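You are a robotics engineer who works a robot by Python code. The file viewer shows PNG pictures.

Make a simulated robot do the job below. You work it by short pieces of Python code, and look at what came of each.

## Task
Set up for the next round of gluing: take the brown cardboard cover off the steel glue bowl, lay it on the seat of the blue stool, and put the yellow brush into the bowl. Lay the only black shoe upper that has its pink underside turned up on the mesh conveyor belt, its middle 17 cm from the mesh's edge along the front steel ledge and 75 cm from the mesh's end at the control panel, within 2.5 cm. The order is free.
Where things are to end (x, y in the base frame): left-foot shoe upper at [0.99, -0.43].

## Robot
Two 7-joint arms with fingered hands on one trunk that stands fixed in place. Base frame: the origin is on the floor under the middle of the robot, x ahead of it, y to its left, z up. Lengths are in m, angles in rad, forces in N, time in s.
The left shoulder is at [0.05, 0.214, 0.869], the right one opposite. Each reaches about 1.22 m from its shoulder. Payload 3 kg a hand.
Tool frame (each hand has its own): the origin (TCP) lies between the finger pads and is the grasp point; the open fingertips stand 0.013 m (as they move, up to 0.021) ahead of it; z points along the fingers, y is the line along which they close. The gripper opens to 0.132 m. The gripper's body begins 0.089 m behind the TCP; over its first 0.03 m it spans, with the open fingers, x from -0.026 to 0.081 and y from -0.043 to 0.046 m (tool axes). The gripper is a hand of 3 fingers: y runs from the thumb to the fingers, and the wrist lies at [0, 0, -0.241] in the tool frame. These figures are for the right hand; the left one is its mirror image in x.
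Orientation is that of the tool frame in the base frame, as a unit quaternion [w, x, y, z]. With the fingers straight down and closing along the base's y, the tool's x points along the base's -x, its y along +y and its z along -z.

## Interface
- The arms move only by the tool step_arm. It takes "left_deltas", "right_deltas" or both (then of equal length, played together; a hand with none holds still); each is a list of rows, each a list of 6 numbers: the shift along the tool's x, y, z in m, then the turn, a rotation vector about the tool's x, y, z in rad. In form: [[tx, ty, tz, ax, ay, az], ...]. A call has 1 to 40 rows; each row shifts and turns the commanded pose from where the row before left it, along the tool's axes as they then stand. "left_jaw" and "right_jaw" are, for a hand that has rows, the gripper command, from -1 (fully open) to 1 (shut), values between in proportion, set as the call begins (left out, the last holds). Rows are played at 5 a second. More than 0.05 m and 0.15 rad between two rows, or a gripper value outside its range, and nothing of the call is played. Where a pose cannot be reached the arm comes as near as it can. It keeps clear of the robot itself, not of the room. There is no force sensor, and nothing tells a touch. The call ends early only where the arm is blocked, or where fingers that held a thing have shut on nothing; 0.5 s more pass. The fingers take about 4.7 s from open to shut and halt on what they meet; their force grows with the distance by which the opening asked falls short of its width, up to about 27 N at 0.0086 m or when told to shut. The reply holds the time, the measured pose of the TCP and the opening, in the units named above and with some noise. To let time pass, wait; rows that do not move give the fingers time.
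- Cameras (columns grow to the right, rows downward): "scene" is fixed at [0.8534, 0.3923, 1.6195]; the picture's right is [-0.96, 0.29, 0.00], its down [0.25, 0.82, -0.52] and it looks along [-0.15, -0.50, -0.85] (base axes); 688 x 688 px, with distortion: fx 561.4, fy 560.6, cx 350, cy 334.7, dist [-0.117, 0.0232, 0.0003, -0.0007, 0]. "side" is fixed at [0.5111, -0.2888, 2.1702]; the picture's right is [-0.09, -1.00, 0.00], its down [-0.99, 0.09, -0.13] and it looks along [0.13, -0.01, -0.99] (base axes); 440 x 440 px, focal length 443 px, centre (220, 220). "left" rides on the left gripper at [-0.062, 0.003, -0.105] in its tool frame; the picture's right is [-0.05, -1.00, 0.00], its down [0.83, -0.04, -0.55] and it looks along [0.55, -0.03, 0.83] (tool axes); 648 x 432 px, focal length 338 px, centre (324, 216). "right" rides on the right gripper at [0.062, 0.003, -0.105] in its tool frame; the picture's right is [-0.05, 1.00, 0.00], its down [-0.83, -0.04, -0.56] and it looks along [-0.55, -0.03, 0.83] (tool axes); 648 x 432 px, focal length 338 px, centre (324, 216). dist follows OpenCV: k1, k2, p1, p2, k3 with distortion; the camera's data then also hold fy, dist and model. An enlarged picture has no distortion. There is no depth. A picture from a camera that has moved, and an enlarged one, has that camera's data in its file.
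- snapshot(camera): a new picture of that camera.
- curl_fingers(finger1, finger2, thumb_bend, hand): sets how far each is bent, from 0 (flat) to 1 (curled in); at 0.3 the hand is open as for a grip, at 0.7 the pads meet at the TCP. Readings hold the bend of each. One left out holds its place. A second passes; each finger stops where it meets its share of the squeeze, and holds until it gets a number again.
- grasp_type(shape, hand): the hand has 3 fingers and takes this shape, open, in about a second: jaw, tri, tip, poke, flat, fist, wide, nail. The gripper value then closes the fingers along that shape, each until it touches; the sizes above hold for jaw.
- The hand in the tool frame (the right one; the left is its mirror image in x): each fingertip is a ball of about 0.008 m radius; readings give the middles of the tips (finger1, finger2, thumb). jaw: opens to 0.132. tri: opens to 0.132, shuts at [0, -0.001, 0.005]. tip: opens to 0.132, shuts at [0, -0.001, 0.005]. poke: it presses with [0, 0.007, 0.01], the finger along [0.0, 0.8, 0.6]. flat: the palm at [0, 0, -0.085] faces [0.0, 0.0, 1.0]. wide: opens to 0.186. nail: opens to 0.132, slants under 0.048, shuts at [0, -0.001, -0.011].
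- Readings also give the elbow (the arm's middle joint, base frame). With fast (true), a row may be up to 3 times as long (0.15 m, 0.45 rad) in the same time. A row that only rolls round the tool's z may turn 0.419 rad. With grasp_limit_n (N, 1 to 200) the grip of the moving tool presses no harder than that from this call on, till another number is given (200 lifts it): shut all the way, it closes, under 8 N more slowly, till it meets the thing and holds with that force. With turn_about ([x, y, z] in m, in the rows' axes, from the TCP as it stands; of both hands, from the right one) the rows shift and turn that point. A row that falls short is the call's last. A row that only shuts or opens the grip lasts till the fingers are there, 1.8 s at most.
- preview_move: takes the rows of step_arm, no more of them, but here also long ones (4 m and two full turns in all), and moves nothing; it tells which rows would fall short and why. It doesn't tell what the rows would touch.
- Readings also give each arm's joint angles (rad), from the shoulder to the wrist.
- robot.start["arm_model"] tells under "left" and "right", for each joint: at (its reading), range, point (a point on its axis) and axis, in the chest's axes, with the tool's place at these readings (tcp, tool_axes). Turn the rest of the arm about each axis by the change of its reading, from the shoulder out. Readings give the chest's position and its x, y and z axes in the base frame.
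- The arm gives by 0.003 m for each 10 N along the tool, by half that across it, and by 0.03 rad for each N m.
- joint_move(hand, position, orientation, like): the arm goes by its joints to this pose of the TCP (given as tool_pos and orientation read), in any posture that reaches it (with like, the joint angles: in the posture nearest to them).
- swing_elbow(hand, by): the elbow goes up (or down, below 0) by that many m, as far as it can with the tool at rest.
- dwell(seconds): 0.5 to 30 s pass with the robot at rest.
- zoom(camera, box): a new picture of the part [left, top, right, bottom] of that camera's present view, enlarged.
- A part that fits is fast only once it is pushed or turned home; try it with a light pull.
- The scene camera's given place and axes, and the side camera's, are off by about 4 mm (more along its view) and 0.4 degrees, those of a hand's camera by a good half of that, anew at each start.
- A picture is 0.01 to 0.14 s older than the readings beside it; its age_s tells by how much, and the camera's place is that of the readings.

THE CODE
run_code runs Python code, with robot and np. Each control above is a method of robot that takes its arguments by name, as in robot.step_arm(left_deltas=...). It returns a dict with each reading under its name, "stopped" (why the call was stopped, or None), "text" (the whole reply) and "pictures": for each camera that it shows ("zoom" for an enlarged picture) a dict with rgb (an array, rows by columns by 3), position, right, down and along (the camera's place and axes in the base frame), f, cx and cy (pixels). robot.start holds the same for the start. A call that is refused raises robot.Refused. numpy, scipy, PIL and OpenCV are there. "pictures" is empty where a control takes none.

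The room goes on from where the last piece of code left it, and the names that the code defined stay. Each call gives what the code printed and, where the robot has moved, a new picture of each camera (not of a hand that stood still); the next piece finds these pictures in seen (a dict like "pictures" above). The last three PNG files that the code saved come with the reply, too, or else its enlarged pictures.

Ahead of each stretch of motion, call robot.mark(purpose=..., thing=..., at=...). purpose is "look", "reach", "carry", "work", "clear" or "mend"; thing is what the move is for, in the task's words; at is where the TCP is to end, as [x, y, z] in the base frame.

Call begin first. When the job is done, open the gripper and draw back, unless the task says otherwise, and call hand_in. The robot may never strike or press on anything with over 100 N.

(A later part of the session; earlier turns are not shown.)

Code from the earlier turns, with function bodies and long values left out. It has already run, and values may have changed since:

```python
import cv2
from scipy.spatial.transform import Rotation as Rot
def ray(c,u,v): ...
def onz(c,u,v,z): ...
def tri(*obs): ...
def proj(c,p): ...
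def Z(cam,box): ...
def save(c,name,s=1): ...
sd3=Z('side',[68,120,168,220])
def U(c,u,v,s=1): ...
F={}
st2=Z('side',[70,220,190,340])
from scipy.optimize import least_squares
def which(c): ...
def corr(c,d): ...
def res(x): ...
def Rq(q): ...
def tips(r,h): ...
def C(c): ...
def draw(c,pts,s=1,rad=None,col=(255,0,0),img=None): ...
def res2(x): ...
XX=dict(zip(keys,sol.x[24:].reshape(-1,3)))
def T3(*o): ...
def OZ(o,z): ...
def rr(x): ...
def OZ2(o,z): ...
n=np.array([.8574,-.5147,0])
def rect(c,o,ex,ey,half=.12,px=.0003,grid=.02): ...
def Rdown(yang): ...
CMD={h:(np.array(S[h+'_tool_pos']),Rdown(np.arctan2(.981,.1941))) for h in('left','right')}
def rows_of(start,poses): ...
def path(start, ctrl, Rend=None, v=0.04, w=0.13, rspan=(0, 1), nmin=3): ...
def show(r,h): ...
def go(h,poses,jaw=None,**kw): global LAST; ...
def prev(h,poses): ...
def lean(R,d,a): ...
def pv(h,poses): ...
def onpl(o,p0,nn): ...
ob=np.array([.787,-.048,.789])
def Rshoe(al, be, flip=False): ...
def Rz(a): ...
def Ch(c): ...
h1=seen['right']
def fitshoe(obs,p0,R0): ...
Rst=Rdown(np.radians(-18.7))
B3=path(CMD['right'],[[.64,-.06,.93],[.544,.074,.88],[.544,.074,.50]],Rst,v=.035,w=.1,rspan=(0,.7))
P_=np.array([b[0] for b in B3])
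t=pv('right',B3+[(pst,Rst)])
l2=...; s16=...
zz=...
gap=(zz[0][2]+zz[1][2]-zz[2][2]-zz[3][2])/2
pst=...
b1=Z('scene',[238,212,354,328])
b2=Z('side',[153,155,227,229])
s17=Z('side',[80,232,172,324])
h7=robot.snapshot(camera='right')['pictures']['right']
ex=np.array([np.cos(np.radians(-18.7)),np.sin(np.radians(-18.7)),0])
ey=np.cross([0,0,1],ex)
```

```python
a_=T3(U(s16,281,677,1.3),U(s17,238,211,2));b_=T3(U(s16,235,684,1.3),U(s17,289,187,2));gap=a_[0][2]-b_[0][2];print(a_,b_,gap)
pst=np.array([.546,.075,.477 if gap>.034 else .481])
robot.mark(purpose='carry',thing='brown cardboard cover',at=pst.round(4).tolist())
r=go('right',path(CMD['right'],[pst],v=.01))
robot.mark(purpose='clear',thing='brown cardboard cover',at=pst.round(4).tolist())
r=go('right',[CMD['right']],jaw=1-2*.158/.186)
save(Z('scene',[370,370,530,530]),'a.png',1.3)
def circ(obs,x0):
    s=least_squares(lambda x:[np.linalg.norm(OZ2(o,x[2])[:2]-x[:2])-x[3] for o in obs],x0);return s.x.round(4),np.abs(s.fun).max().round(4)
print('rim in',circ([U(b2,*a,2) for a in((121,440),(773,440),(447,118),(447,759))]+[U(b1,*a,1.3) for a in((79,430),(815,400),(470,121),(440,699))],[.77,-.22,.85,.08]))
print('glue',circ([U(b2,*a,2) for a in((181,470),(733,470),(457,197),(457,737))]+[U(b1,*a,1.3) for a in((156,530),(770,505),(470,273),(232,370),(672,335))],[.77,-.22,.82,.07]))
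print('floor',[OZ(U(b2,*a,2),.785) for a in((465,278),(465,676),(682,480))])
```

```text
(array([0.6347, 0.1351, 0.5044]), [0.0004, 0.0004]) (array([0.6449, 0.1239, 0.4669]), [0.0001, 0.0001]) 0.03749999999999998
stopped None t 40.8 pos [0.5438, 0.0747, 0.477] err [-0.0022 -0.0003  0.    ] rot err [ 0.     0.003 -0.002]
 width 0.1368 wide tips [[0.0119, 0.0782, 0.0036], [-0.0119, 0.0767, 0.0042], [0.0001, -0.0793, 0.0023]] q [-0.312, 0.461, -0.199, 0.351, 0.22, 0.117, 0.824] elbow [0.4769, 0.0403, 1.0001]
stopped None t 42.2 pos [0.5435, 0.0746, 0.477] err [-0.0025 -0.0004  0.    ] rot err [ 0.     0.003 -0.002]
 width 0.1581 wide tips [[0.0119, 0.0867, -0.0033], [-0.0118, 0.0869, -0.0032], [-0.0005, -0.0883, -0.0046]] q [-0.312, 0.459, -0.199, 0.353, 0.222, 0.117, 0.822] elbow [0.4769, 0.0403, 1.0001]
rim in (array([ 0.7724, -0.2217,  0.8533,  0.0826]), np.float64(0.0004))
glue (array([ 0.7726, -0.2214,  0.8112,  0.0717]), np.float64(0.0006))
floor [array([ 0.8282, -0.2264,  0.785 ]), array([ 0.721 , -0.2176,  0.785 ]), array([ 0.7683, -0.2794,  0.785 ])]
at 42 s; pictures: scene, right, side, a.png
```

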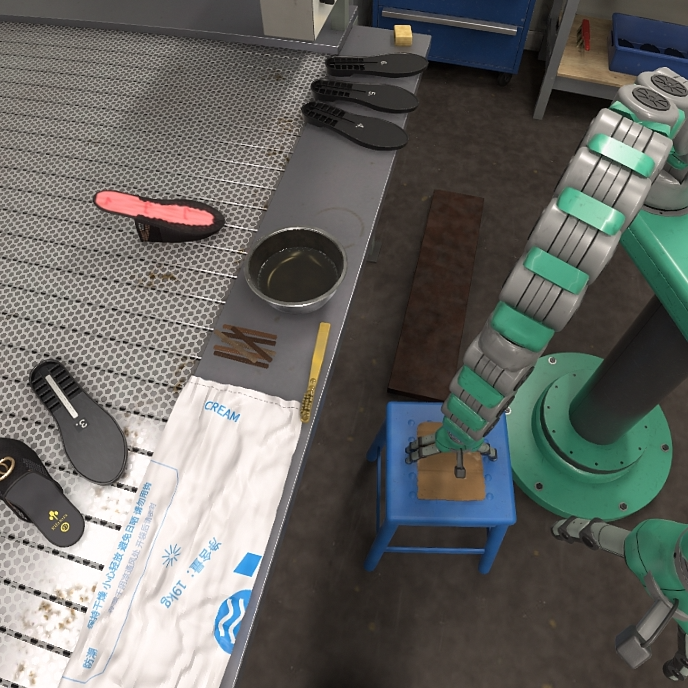

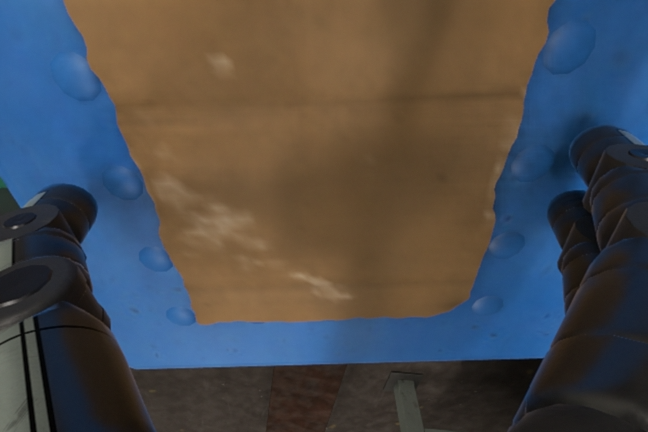

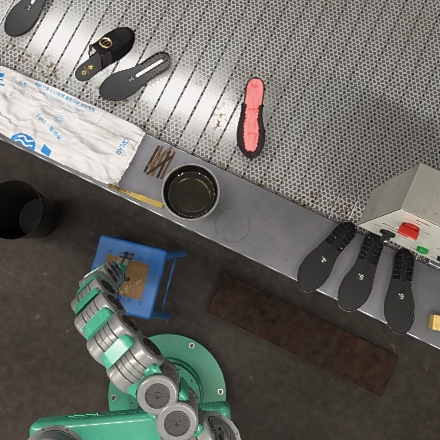

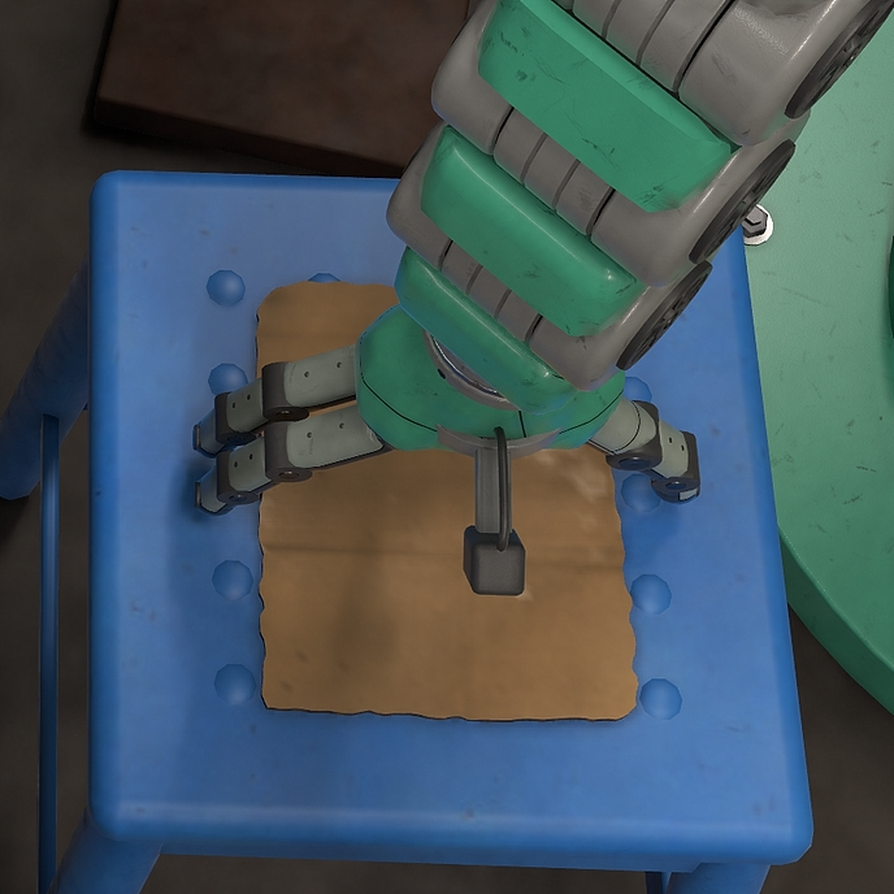

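```python
ab=np.radians(63.9);bx=np.array([np.cos(ab),np.sin(ab),0]);by=np.array([-np.sin(ab),np.cos(ab),0])
pb=ob-.018*bx+.0005*by;Rb=Rdown(ab-np.pi/2);print(pb)
up=path(CMD['right'],[pst+[0,0,.04]],v=.025)
A3=path(up[-1],[[.56,.06,.93],[pb[0]-.03,pb[1]+.015,.95],[pb[0],pb[1],.815]],Rb,v=.04)
P_=np.array([b[0] for b in A3]);print(np.c_[P_,(np.array([.7075,-.1362,0])-P_)@n].round(3))
t=pv('right',up+A3+[(np.array([pb[0],pb[1],.775]),Rb)]);print(len(A3),t)
if 'short' not in t:
    robot.mark(purpose='clear',thing='brown cardboard cover',at=up[-1][0].round(4).tolist())
    r=go('right',up)
    robot.mark(purpose='reach',thing='yellow brush',at=[round(pb[0],4),round(pb[1],4),.785])
    r=robot.grasp_type(shape='nail',hand='right');show(r,'right')
    r=go('right',A3,jaw=1-2*.030/.132,grasp_limit_n=20)
```

```text
[ 0.77863208 -0.06394453  0.789     ]
[[ 0.546  0.075  0.525  0.247]
 [ 0.547  0.074  0.547  0.245]
 [ 0.55   0.071  0.585  0.242]
 [ 0.554  0.069  0.623  0.237]
 [ 0.56   0.065  0.66   0.23 ]
 [ 0.567  0.06   0.697  0.221]
 [ 0.576  0.054  0.733  0.21 ]
 [ 0.588  0.047  0.768  0.196]
 [ 0.603  0.038  0.802  0.179]
 [ 0.621  0.026  0.833  0.158]
 [ 0.644  0.013  0.86   0.132]
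 [ 0.671 -0.003  0.881  0.1  ]
 [ 0.703 -0.021  0.89   0.063]
 [ 0.735 -0.04   0.882  0.027]
 [ 0.76  -0.054  0.859 -0.003]
 [ 0.772 -0.061  0.835 -0.017]
 [ 0.777 -0.063  0.82  -0.022]
 [ 0.779 -0.064  0.815 -0.024]]
18 every row is in reach
stopped None t 43.5 pos [0.5451, 0.0757, 0.5174] err [-0.0009  0.0007  0.0004] rot err [-0.004  0.002 -0.002]
 width 0.1581 wide tips [[0.0119, 0.0867, -0.0033], [-0.0118, 0.0869, -0.0032], [-0.0005, -0.0883, -0.0046]] q [-0.354, 0.426, -0.175, 0.374, 0.279, 0.124, 0.754] elbow [0.4755, 0.0405, 1.0381]
stopped None t 44.4 pos [0.545, 0.0753, 0.517] err [-0.001   0.0003  0.    ] rot err [-0.002  0.003 -0.002]
 width 0.1314 nail tips [[0.0122, 0.0738, 0.0042], [-0.012, 0.0744, 0.0056], [-0.0006, -0.075, 0.004]] q [-0.353, 0.426, -0.175, 0.372, 0.279, 0.124, 0.756] elbow [0.4755, 0.0405, 1.0381]
stopped None t 48.7 pos [0.7787, -0.0636, 0.8167] err [0.0001 0.0003 0.0017] rot err [-0.005  0.004 -0.001]
 width 0.0316 nail tips [[0.0118, 0.0234, -0.011], [-0.0121, 0.0225, -0.0112], [-0.0006, -0.0242, -0.0123]] q [-0.072, 0.384, -0.094, 0.148, 0.075, 0.464, 0.689] elbow [0.5558, -0.1146, 1.1951]
at 49 s; pictures: scene, right, side
```

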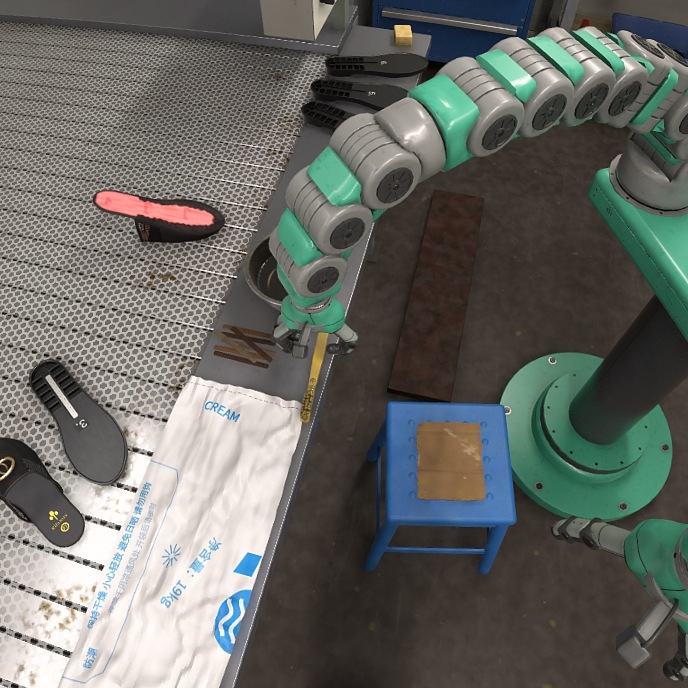

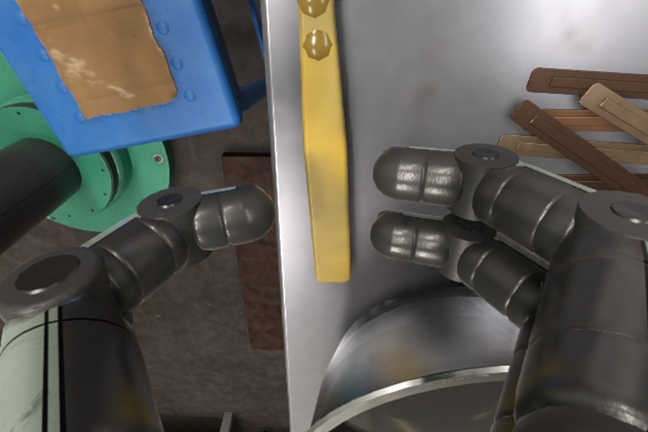

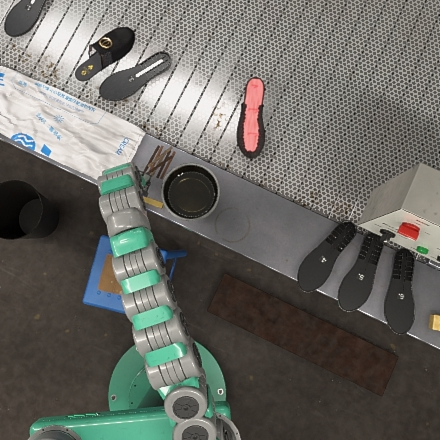

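```python
h8=seen['right'];hz=Z('right',[150,0,600,300]);save(hz,'b.png',2)
save(np.vstack([rect(Ch(hz),[ob[0],ob[1],z],bx,by,.12,.0002)[0][400:800] for z in(.789,.786,.780)]),'a.png')
for k,uv in(('brushend_out',(317,281)),('brushdrop',(318,45)),('strap_or',(500,145))):
    if k!='strap_or':print(k,tri(U(Ch(h8),*uv),*[(C(c),a,b) for c,a,b in F[k][:2]]),XX[k].round(4))
print('strap',tri(U(Ch(h8),530,80),U(Ch(h1),247,272),U(C(sd3),672,462,2)),tri(U(Ch(h8),530,80),U(Ch(h1),247,272)))
print('stain',tri(U(Ch(h8),427,92),U(Ch(h1),162,415),U(C(b1),305,822,1.3)),tri(U(Ch(h8),427,92),U(Ch(h1),162,415)))
save(Z('scene',[258,290,373,405]),'c.png',1.3)
```

```text
brushend_out (array([ 0.7404, -0.1239,  0.7884]), [0.0021, 0.0018, 0.0007]) [ 0.7404 -0.1246  0.7898]
brushdrop (array([ 0.7977, -0.0243,  0.7934]), [0.0013, 0.0005, 0.001]) [ 0.7977 -0.025   0.7932]
strap (array([ 0.8626, -0.0761,  0.7794]), [0.0004, 0.0008, 0.0004]) (array([ 0.8632, -0.0769,  0.7772]), [0.0004, 0.0004])
stain (array([ 0.8277, -0.0129,  0.9971]), [0.0417, 0.0309, 0.0109]) (array([ 0.8248, -0.0186,  0.975 ]), [0.0361, 0.0361])
at 49 s; pictures: b.png, a.png, c.png
```

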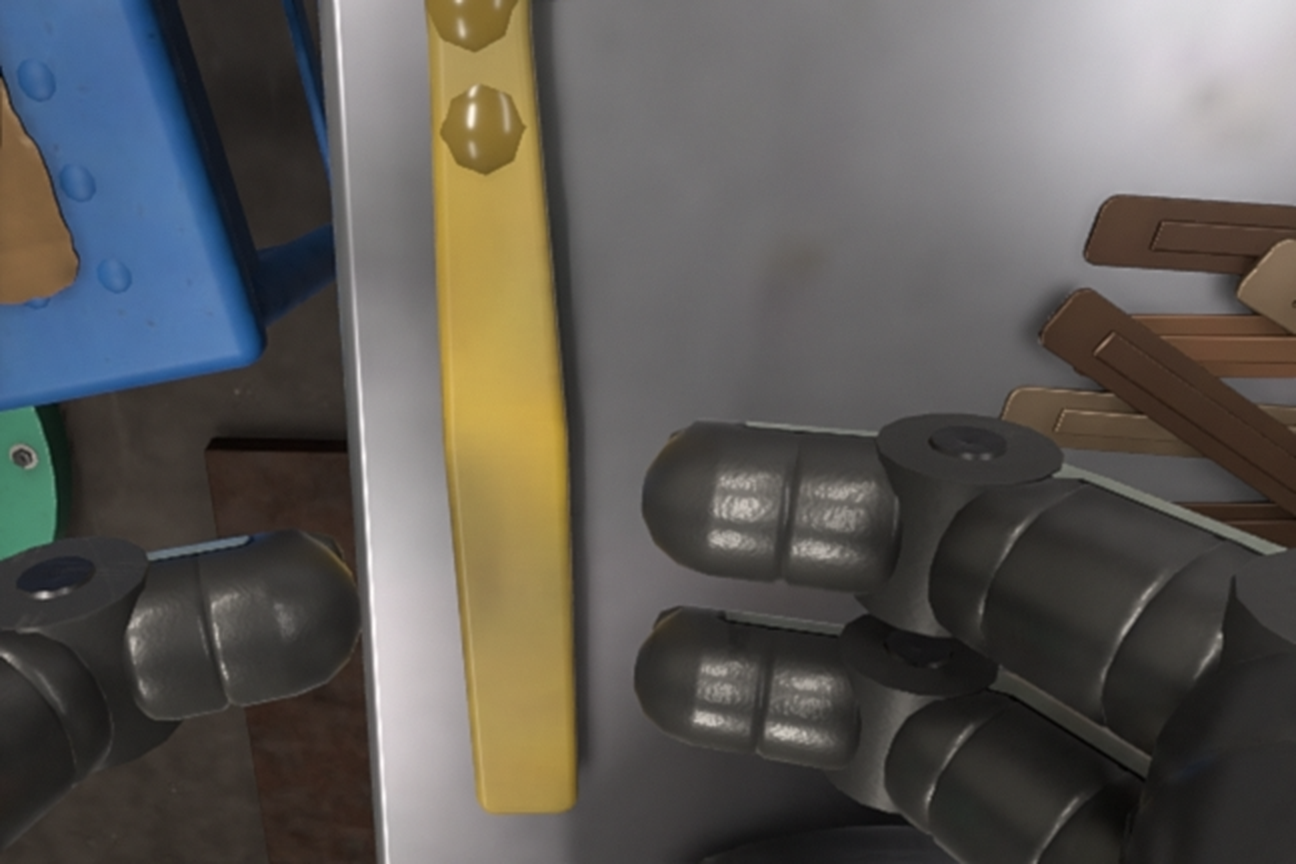

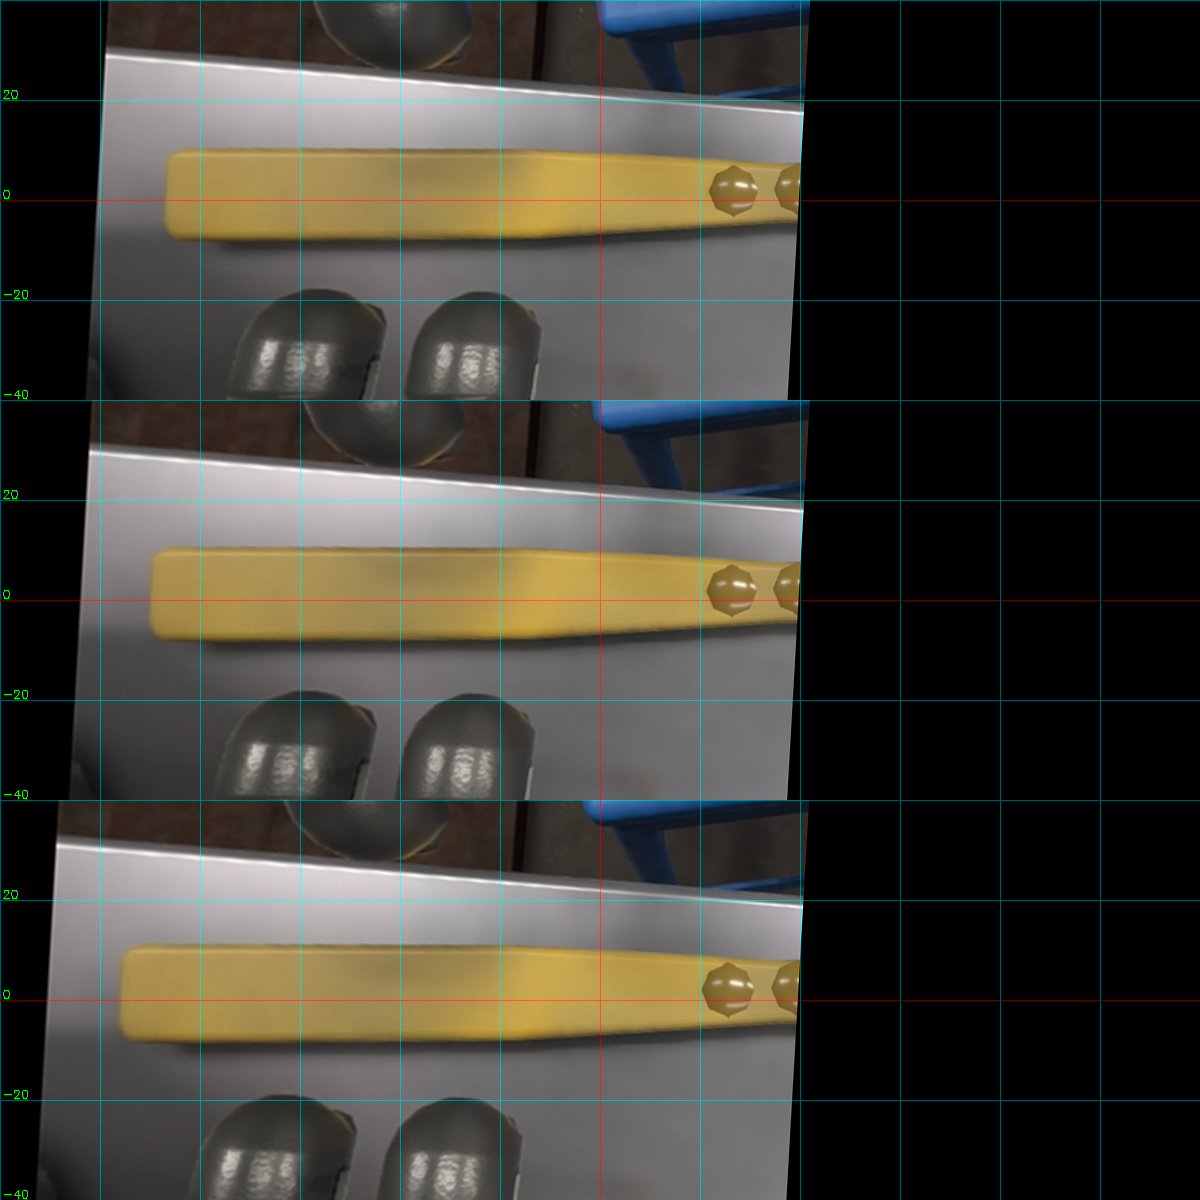

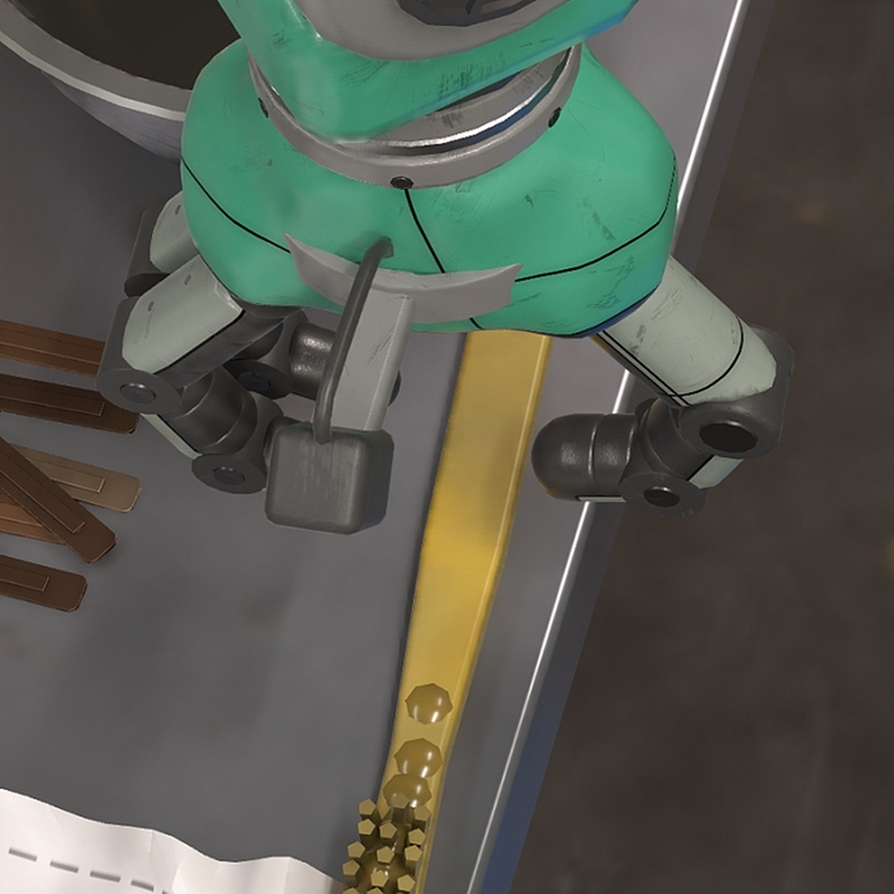

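```python
pb2=ob-.021*bx-.001*by;pb2[2]=.778
r=go('right',path(CMD['right'],[pb2+[0,0,.012],pb2],v=.011),jaw=1-2*.027/.132)
save(Z('right',[150,50,500,283]),'a.png',1.5);save(Z('scene',[258,300,373,415]),'c.png',1.3)
```

```text
stopped None t 50.4 pos [0.778, -0.0686, 0.7774] err [-0.0007 -0.0013 -0.0006] rot err [-0.003  0.001 -0.001]
 width 0.0266 nail tips [[0.0122, 0.0209, -0.0119], [-0.0125, 0.0217, -0.011], [0.0001, -0.0221, -0.012]] q [-0.068, 0.396, -0.094, 0.161, 0.07, 0.436, 0.682] elbow [0.5555, -0.1175, 1.1713]
at 50 s; pictures: scene, right, side, a.png, c.png
```

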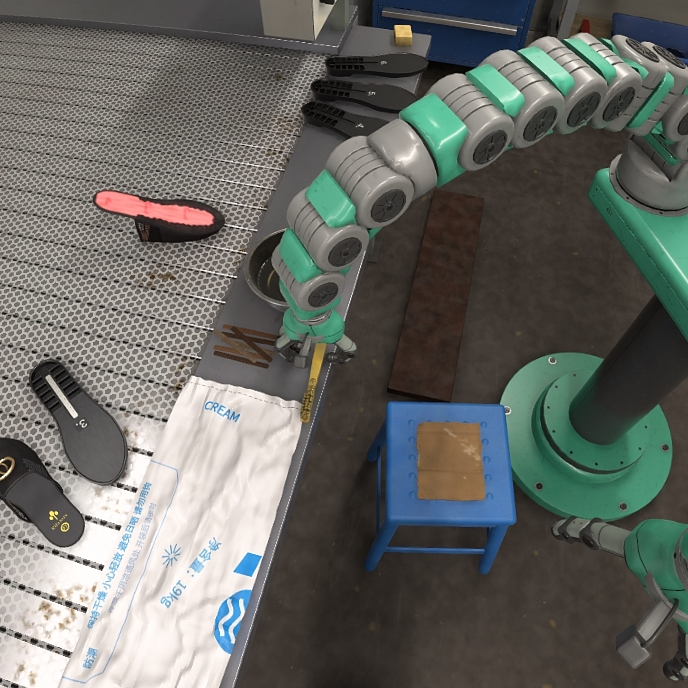

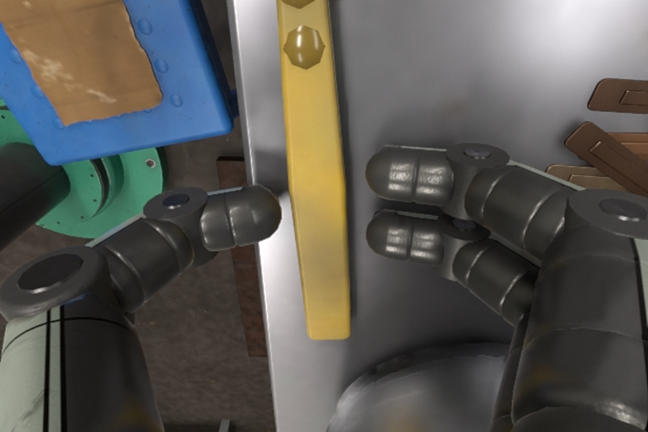

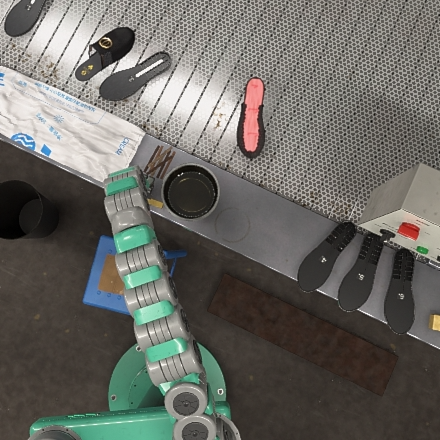

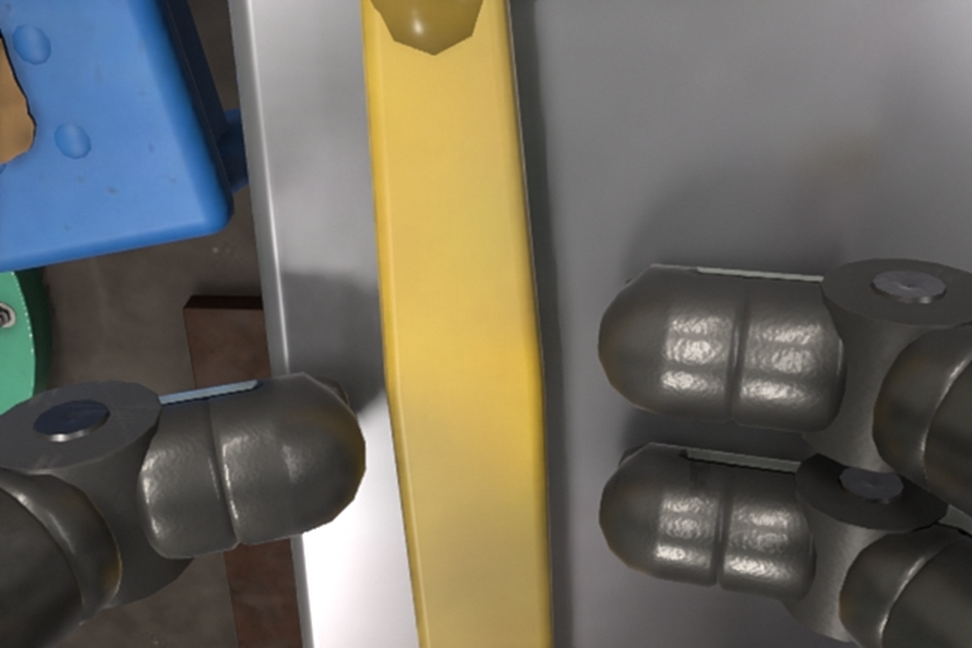

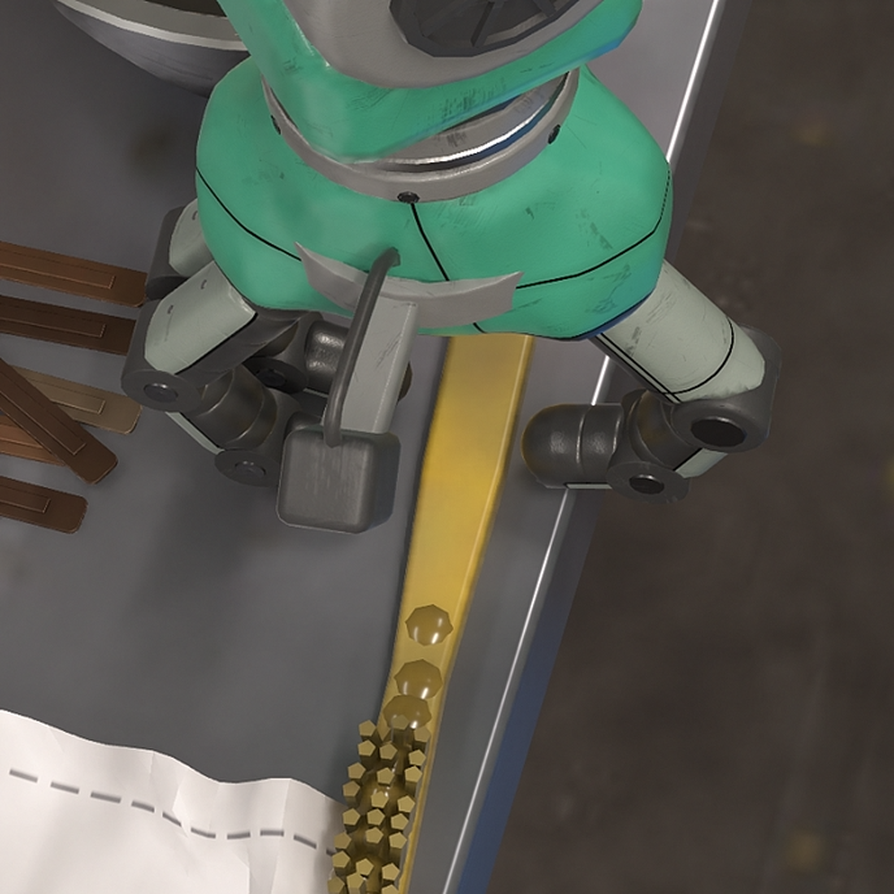

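```python
h9=seen['right'];hz9=Z('right',[150,50,600,350])
def zscan(c1,c2,p,half,zs):
    out=[]
    for z in zs:
        g=[rect(c,[p[0],p[1],z],bx,by,half,.0002)[1].astype(float) for c in(c1,c2)]
        g=[(a[...,0]-a[...,2])/(a.sum(2)+30) for a in g]
        (dx,dy),_=cv2.phaseCorrelate(cv2.GaussianBlur(g[0],(0,0),1.5),cv2.GaussianBlur(g[1],(0,0),1.5),cv2.createHanningWindow(g[0].shape[::-1],cv2.CV_64F))
        out.append((round(z,3),round(np.corrcoef(g[0].ravel(),g[1].ravel())[0,1],3)))
    return [(float(a),float(b)) for a,b in out]
print('end',zscan(Ch(hz),Ch(hz9),ob-.088*bx,.014,np.arange(.778,.794,.002)))
print('strap',zscan(Ch(h8),Ch(h9),[.8635,-.0765],.009,np.arange(.772,.790,.002)))
print(tri(U(Ch(h8),333,281),U(Ch(h9),329,339)),tri(U(Ch(h8),530,80),U(Ch(h9),591,95)))
save(np.vstack([rect(c,[ob[0],ob[1],.787],bx,by,.12,.0002)[0][450:750] for c in(Ch(hz),Ch(h9),C(sd3))]),'a.png')
save(np.hstack([rect(c,[.85,-.085,.781],bx,by,.04,.0002)[0] for c in(Ch(h8),Ch(h9),C(sd3))]),'b.png')
```

```text
end [(0.778, 0.763), (0.78, 0.783), (0.782, 0.832), (0.784, 0.87), (0.786, 0.902), (0.788, 0.931), (0.79, 0.956), (0.792, 0.968), (0.794, 0.954)]
strap [(0.772, 0.709), (0.774, 0.766), (0.776, 0.802), (0.778, 0.824), (0.78, 0.845), (0.782, 0.867), (0.784, 0.885), (0.786, 0.882), (0.788, 0.824), (0.79, 0.74)]
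(array([ 0.7503, -0.1211,  0.7936]), [0.0004, 0.0004]) (array([ 0.8612, -0.0748,  0.7819]), [0.0004, 0.0004])
at 50 s; pictures: a.png, b.png
```

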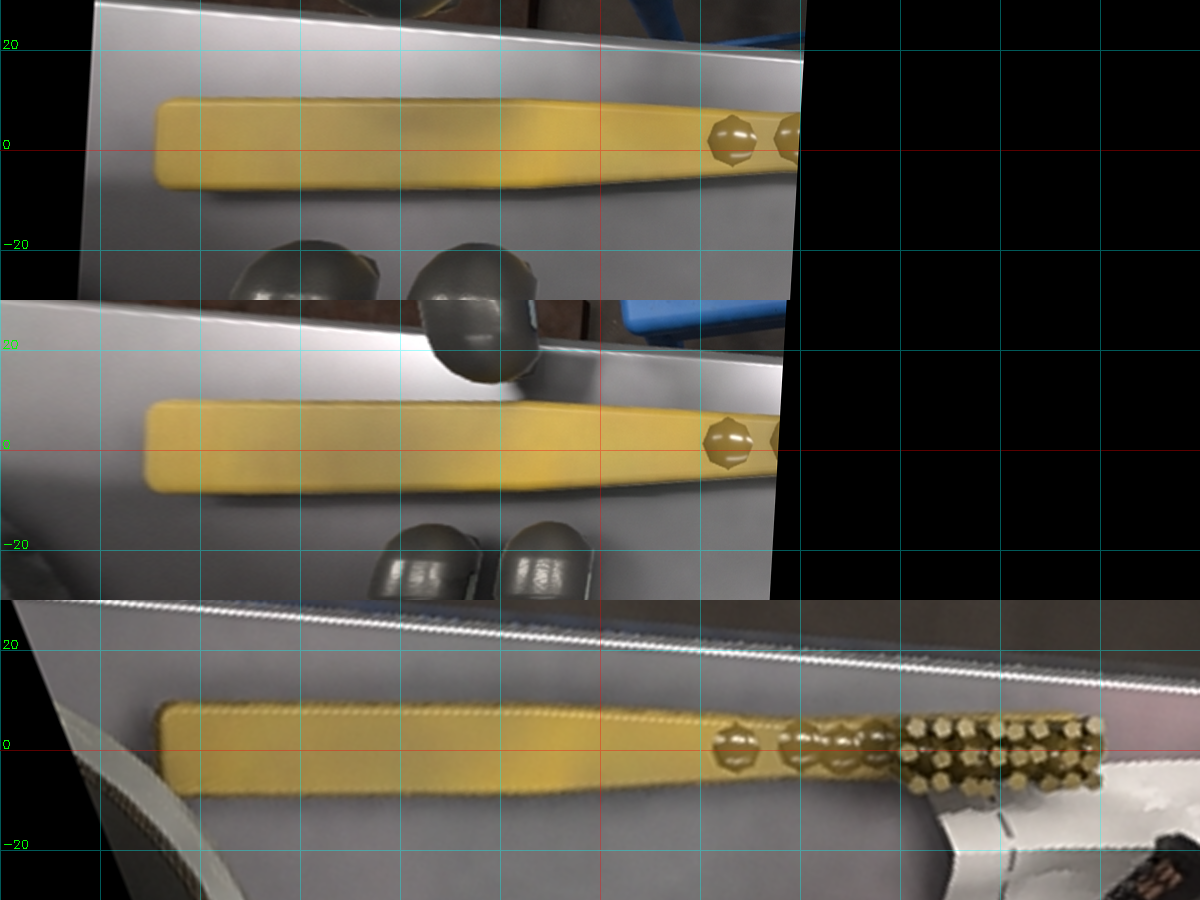

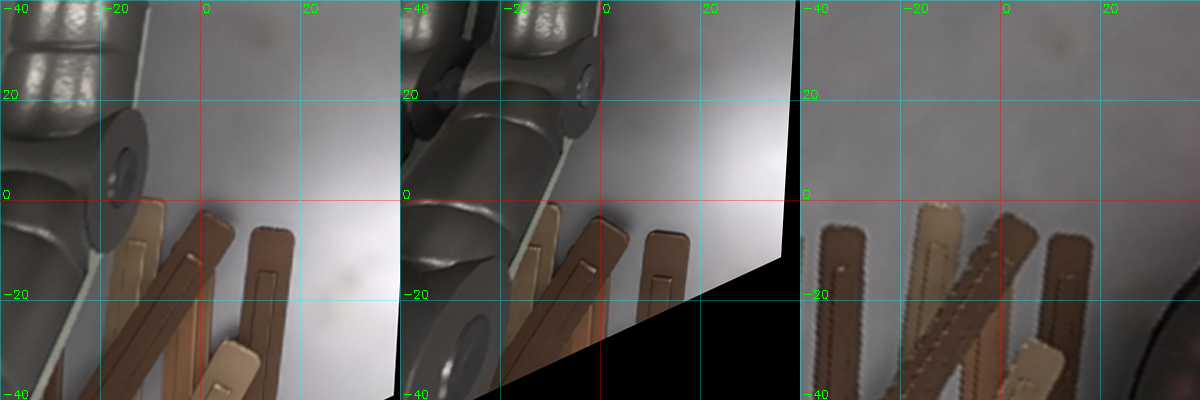

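```python
pb3=pb2+[0,0,-.001]+.001*by
r=go('right',[(pb3,Rb),(pb3,Rb)],jaw=1,grasp_limit_n=5)
h10=robot.snapshot(camera='right')['pictures']['right'];save(h10,'a.png')
if r['right_gripper_width']>.008:
    robot.mark(purpose='carry',thing='yellow brush',at=[.75,-.275,.835])
    r=go('right',[(pb3+[0,0,d],Rb) for d in(.004,.012,.02,.028)])
save(Z('scene',[258,300,383,425]),'c.png',1.3)
```

```text
stopped None t 51.4 pos [0.7771, -0.0673, 0.7763] err [-0.0007 -0.0004 -0.0007] rot err [-0.005  0.004 -0.001]
 width 0.0161 nail tips [[0.0121, 0.0143, -0.011], [-0.013, 0.0153, -0.0115], [-0.0001, -0.0183, -0.0121]] q [-0.068, 0.396, -0.096, 0.162, 0.07, 0.435, 0.684] elbow [0.5587, -0.1184, 1.1744]
stopped None t 52.8 pos [0.776, -0.0668, 0.8025] err [-0.0018  0.0001 -0.0025] rot err [-0.005  0.004 -0.001]
 width 0.0152 nail tips [[0.0116, 0.0141, -0.0113], [-0.012, 0.0136, -0.0112], [-0.0002, -0.0163, -0.0132]] q [-0.07, 0.386, -0.093, 0.159, 0.073, 0.452, 0.682] elbow [0.5544, -0.115, 1.1923]
at 53 s; pictures: scene, right, side, a.png, c.png
```

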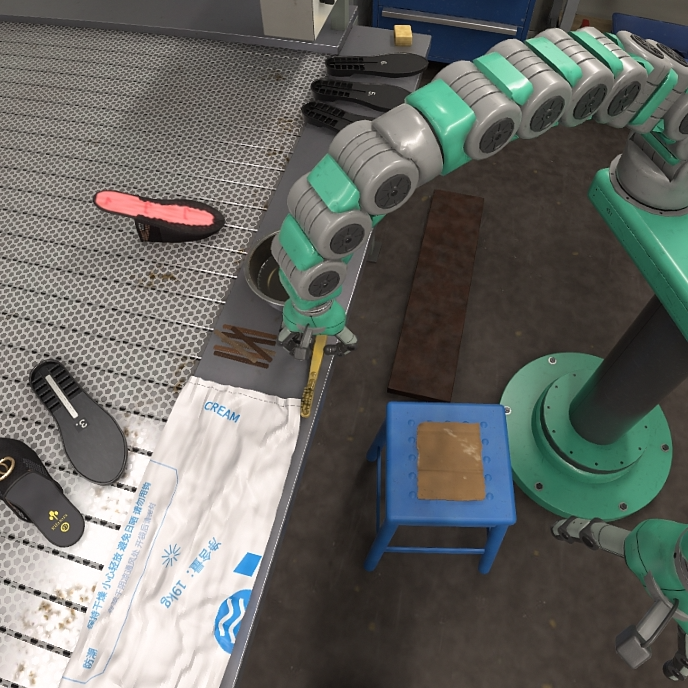

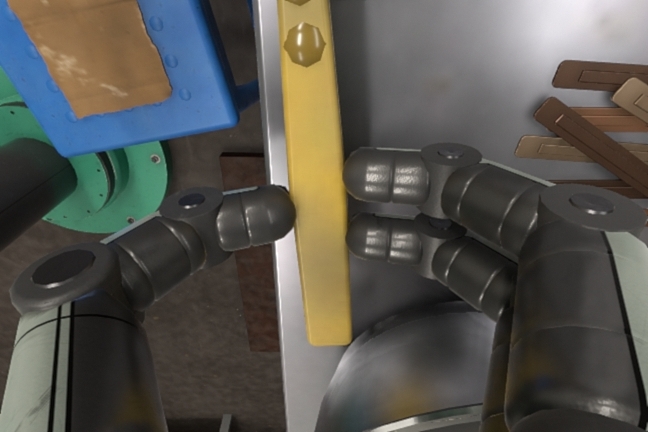

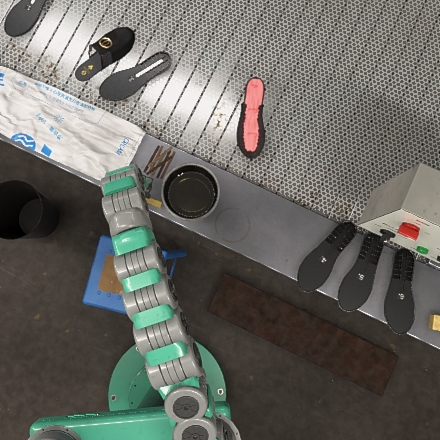

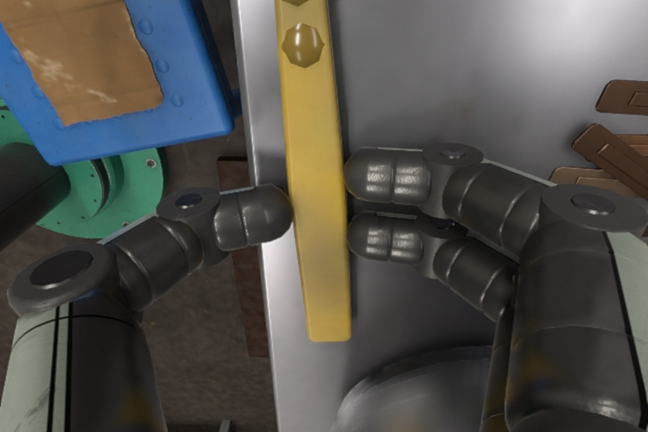

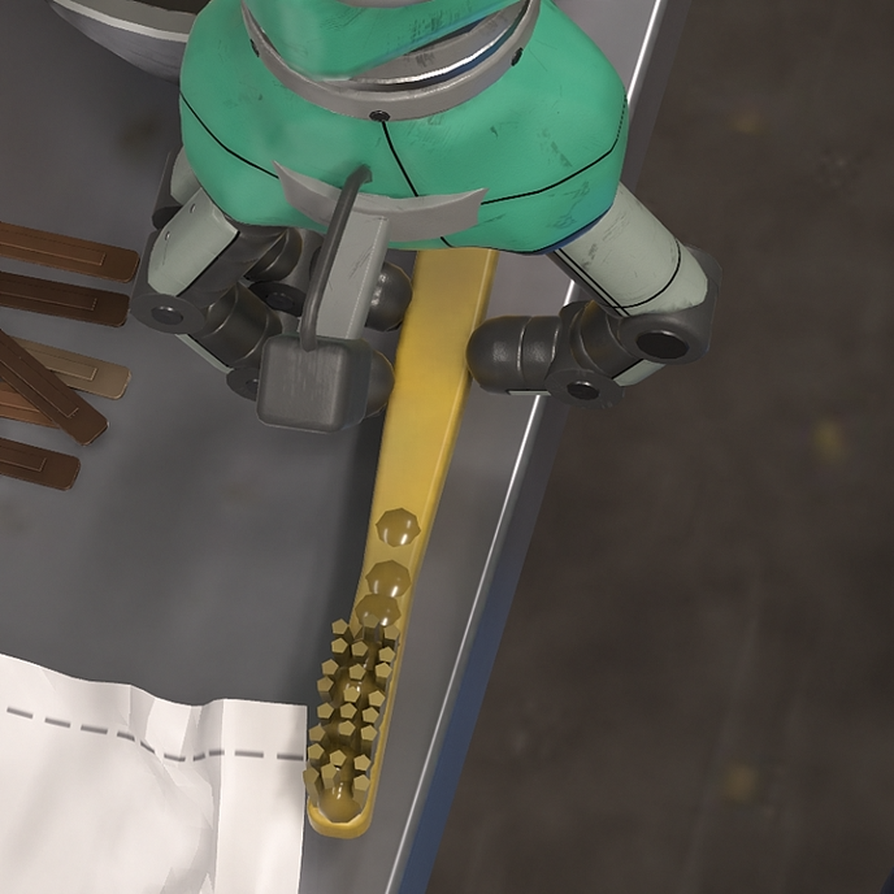

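```python
bc=np.array([.7725,-.2215,0]);aa=np.radians(72);dr=np.array([np.cos(aa),np.sin(aa),0])
Rbf=Rdown(aa-np.pi/2)@Rot.from_rotvec([0,-np.radians(24),0]).as_matrix();print(Rbf[:,0])
tipb=np.array([.120,-.001,0.])
pbf=bc+.058*dr+[0,0,.787]-Rbf@tipb;print(pbf)
BR=np.array([[x,-.001,-.003+.025*x-dz] for x in np.linspace(-.068,.12,30) for dz in((0,.008,.022) if x>.08 else (0,.008))])
def clr(poses):
    out=[]
    for p,R in poses:
        W=p+BR@R.T;rr=np.linalg.norm(W[:,:2]-bc[:2],axis=1)
        out.append((np.hypot(rr-.086,W[:,2]-.850).min()-.0035,W[:,2].min()))
    return np.array(out)
p,R=CMD['right']
B4=path((p,R),[p+[.003,.01,.14],pbf+[-.01,-.035,.125],pbf-.004*dr+[0,0,.012]],Rbf,v=.028,w=.08,rspan=(.35,.92))
print(np.c_[np.array([b[0] for b in B4]),clr(B4)].round(3),clr([(pbf,Rbf)]))
t=pv('right',B4+[(pbf,Rbf)]);print(len(B4),t)
if 'short' not in t and clr(B4)[:,0].min()>.005:
    robot.mark(purpose='carry',thing='yellow brush',at=pbf.round(4).tolist())
    r=go('right',B4)
    s18=Z('scene',[228,180,372,324]);s19=Z('side',[150,150,240,240])
    W=np.array(r['right_tool_pos'])+BR[1::6]@Rq(r['right_orientation']).T
    save(draw(C(s18),W,1.3,None,(0,255,0)),'a.png');save(s19,'b.png',2)
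```

```text
[ 0.28230107  0.86883336 -0.40673664]
[ 0.75749791 -0.27090774  0.8358084 ]
[[ 0.778 -0.067  0.81   0.026  0.81 ]
 [ 0.778 -0.067  0.827  0.012  0.827]
 [ 0.777 -0.075  0.853  0.005  0.853]
 [ 0.776 -0.089  0.876  0.027  0.876]
 [ 0.773 -0.109  0.894  0.044  0.894]
 [ 0.771 -0.132  0.908  0.058  0.905]
 [ 0.767 -0.157  0.917  0.064  0.908]
 [ 0.764 -0.184  0.922  0.062  0.904]
 [ 0.761 -0.21   0.922  0.05   0.896]
 [ 0.758 -0.236  0.917  0.031  0.882]
 [ 0.756 -0.26   0.904  0.016  0.862]
 [ 0.755 -0.275  0.882  0.02   0.835]
 [ 0.755 -0.277  0.863  0.023  0.814]
 [ 0.756 -0.276  0.852  0.014  0.803]
 [ 0.756 -0.275  0.848  0.011  0.799]] [[0.00165719 0.787     ]]
15 every row is in reach
at 53 s; pictures: scene, side
```

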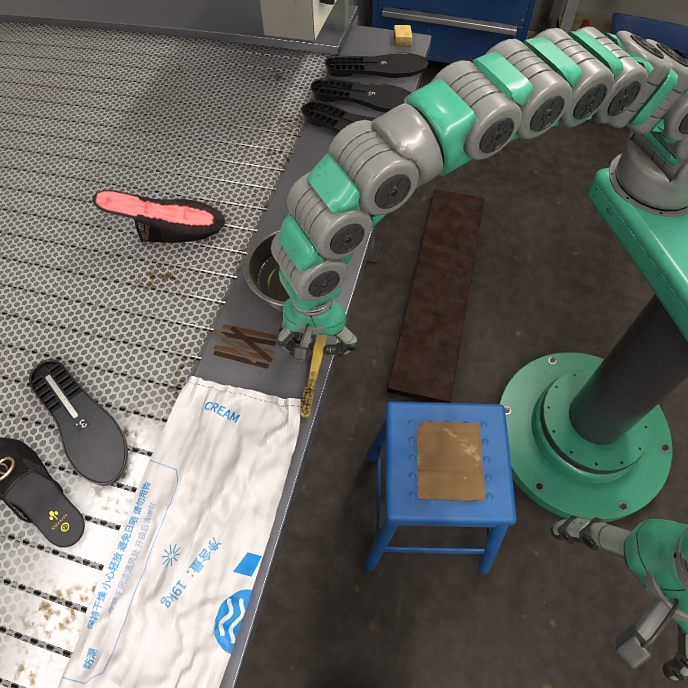

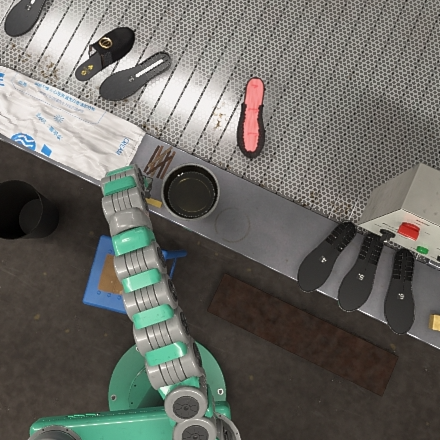

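```python
B4=path((p,R),[p+[.005,.055,.15],pbf+[-.01,-.045,.125],pbf-.004*dr+[0,0,.012]],Rbf,v=.028,w=.08,rspan=(.35,.92))
print(clr(B4)[:,0].round(3))
t=pv('right',B4+[(pbf,Rbf)]);print(len(B4),t)
if 'short' not in t and clr(B4)[:,0].min()>.009:
    robot.mark(purpose='carry',thing='yellow brush',at=pbf.round(4).tolist())
    r=go('right',B4)
    s18=Z('scene',[228,180,372,324]);s19=Z('side',[150,150,240,240])
    W=np.array(r['right_tool_pos'])+BR[1::6]@Rq(r['right_orientation']).T
    save(draw(C(s18),W,1.3,None,(0,255,0)),'a.png');save(s19,'b.png',2)
```

```text
[0.027 0.017 0.015 0.029 0.047 0.061 0.069 0.07  0.063 0.048 0.027 0.016
 0.022 0.022 0.014 0.011]
16 every row is in reach
stopped None t 56.3 pos [0.7555, -0.2754, 0.8481] err [-0.0008 -0.0007  0.0003] rot err [ 0.001  0.002 -0.003]
 width 0.0151 nail tips [[0.0116, 0.0141, -0.0113], [-0.012, 0.0136, -0.0112], [-0.0002, -0.0163, -0.0132]] q [0.117, 0.386, -0.148, 0.133, -0.253, 0.543, 0.469] elbow [0.5587, -0.1744, 1.2]
at 56 s; pictures: scene, right, side, a.png, b.png
```

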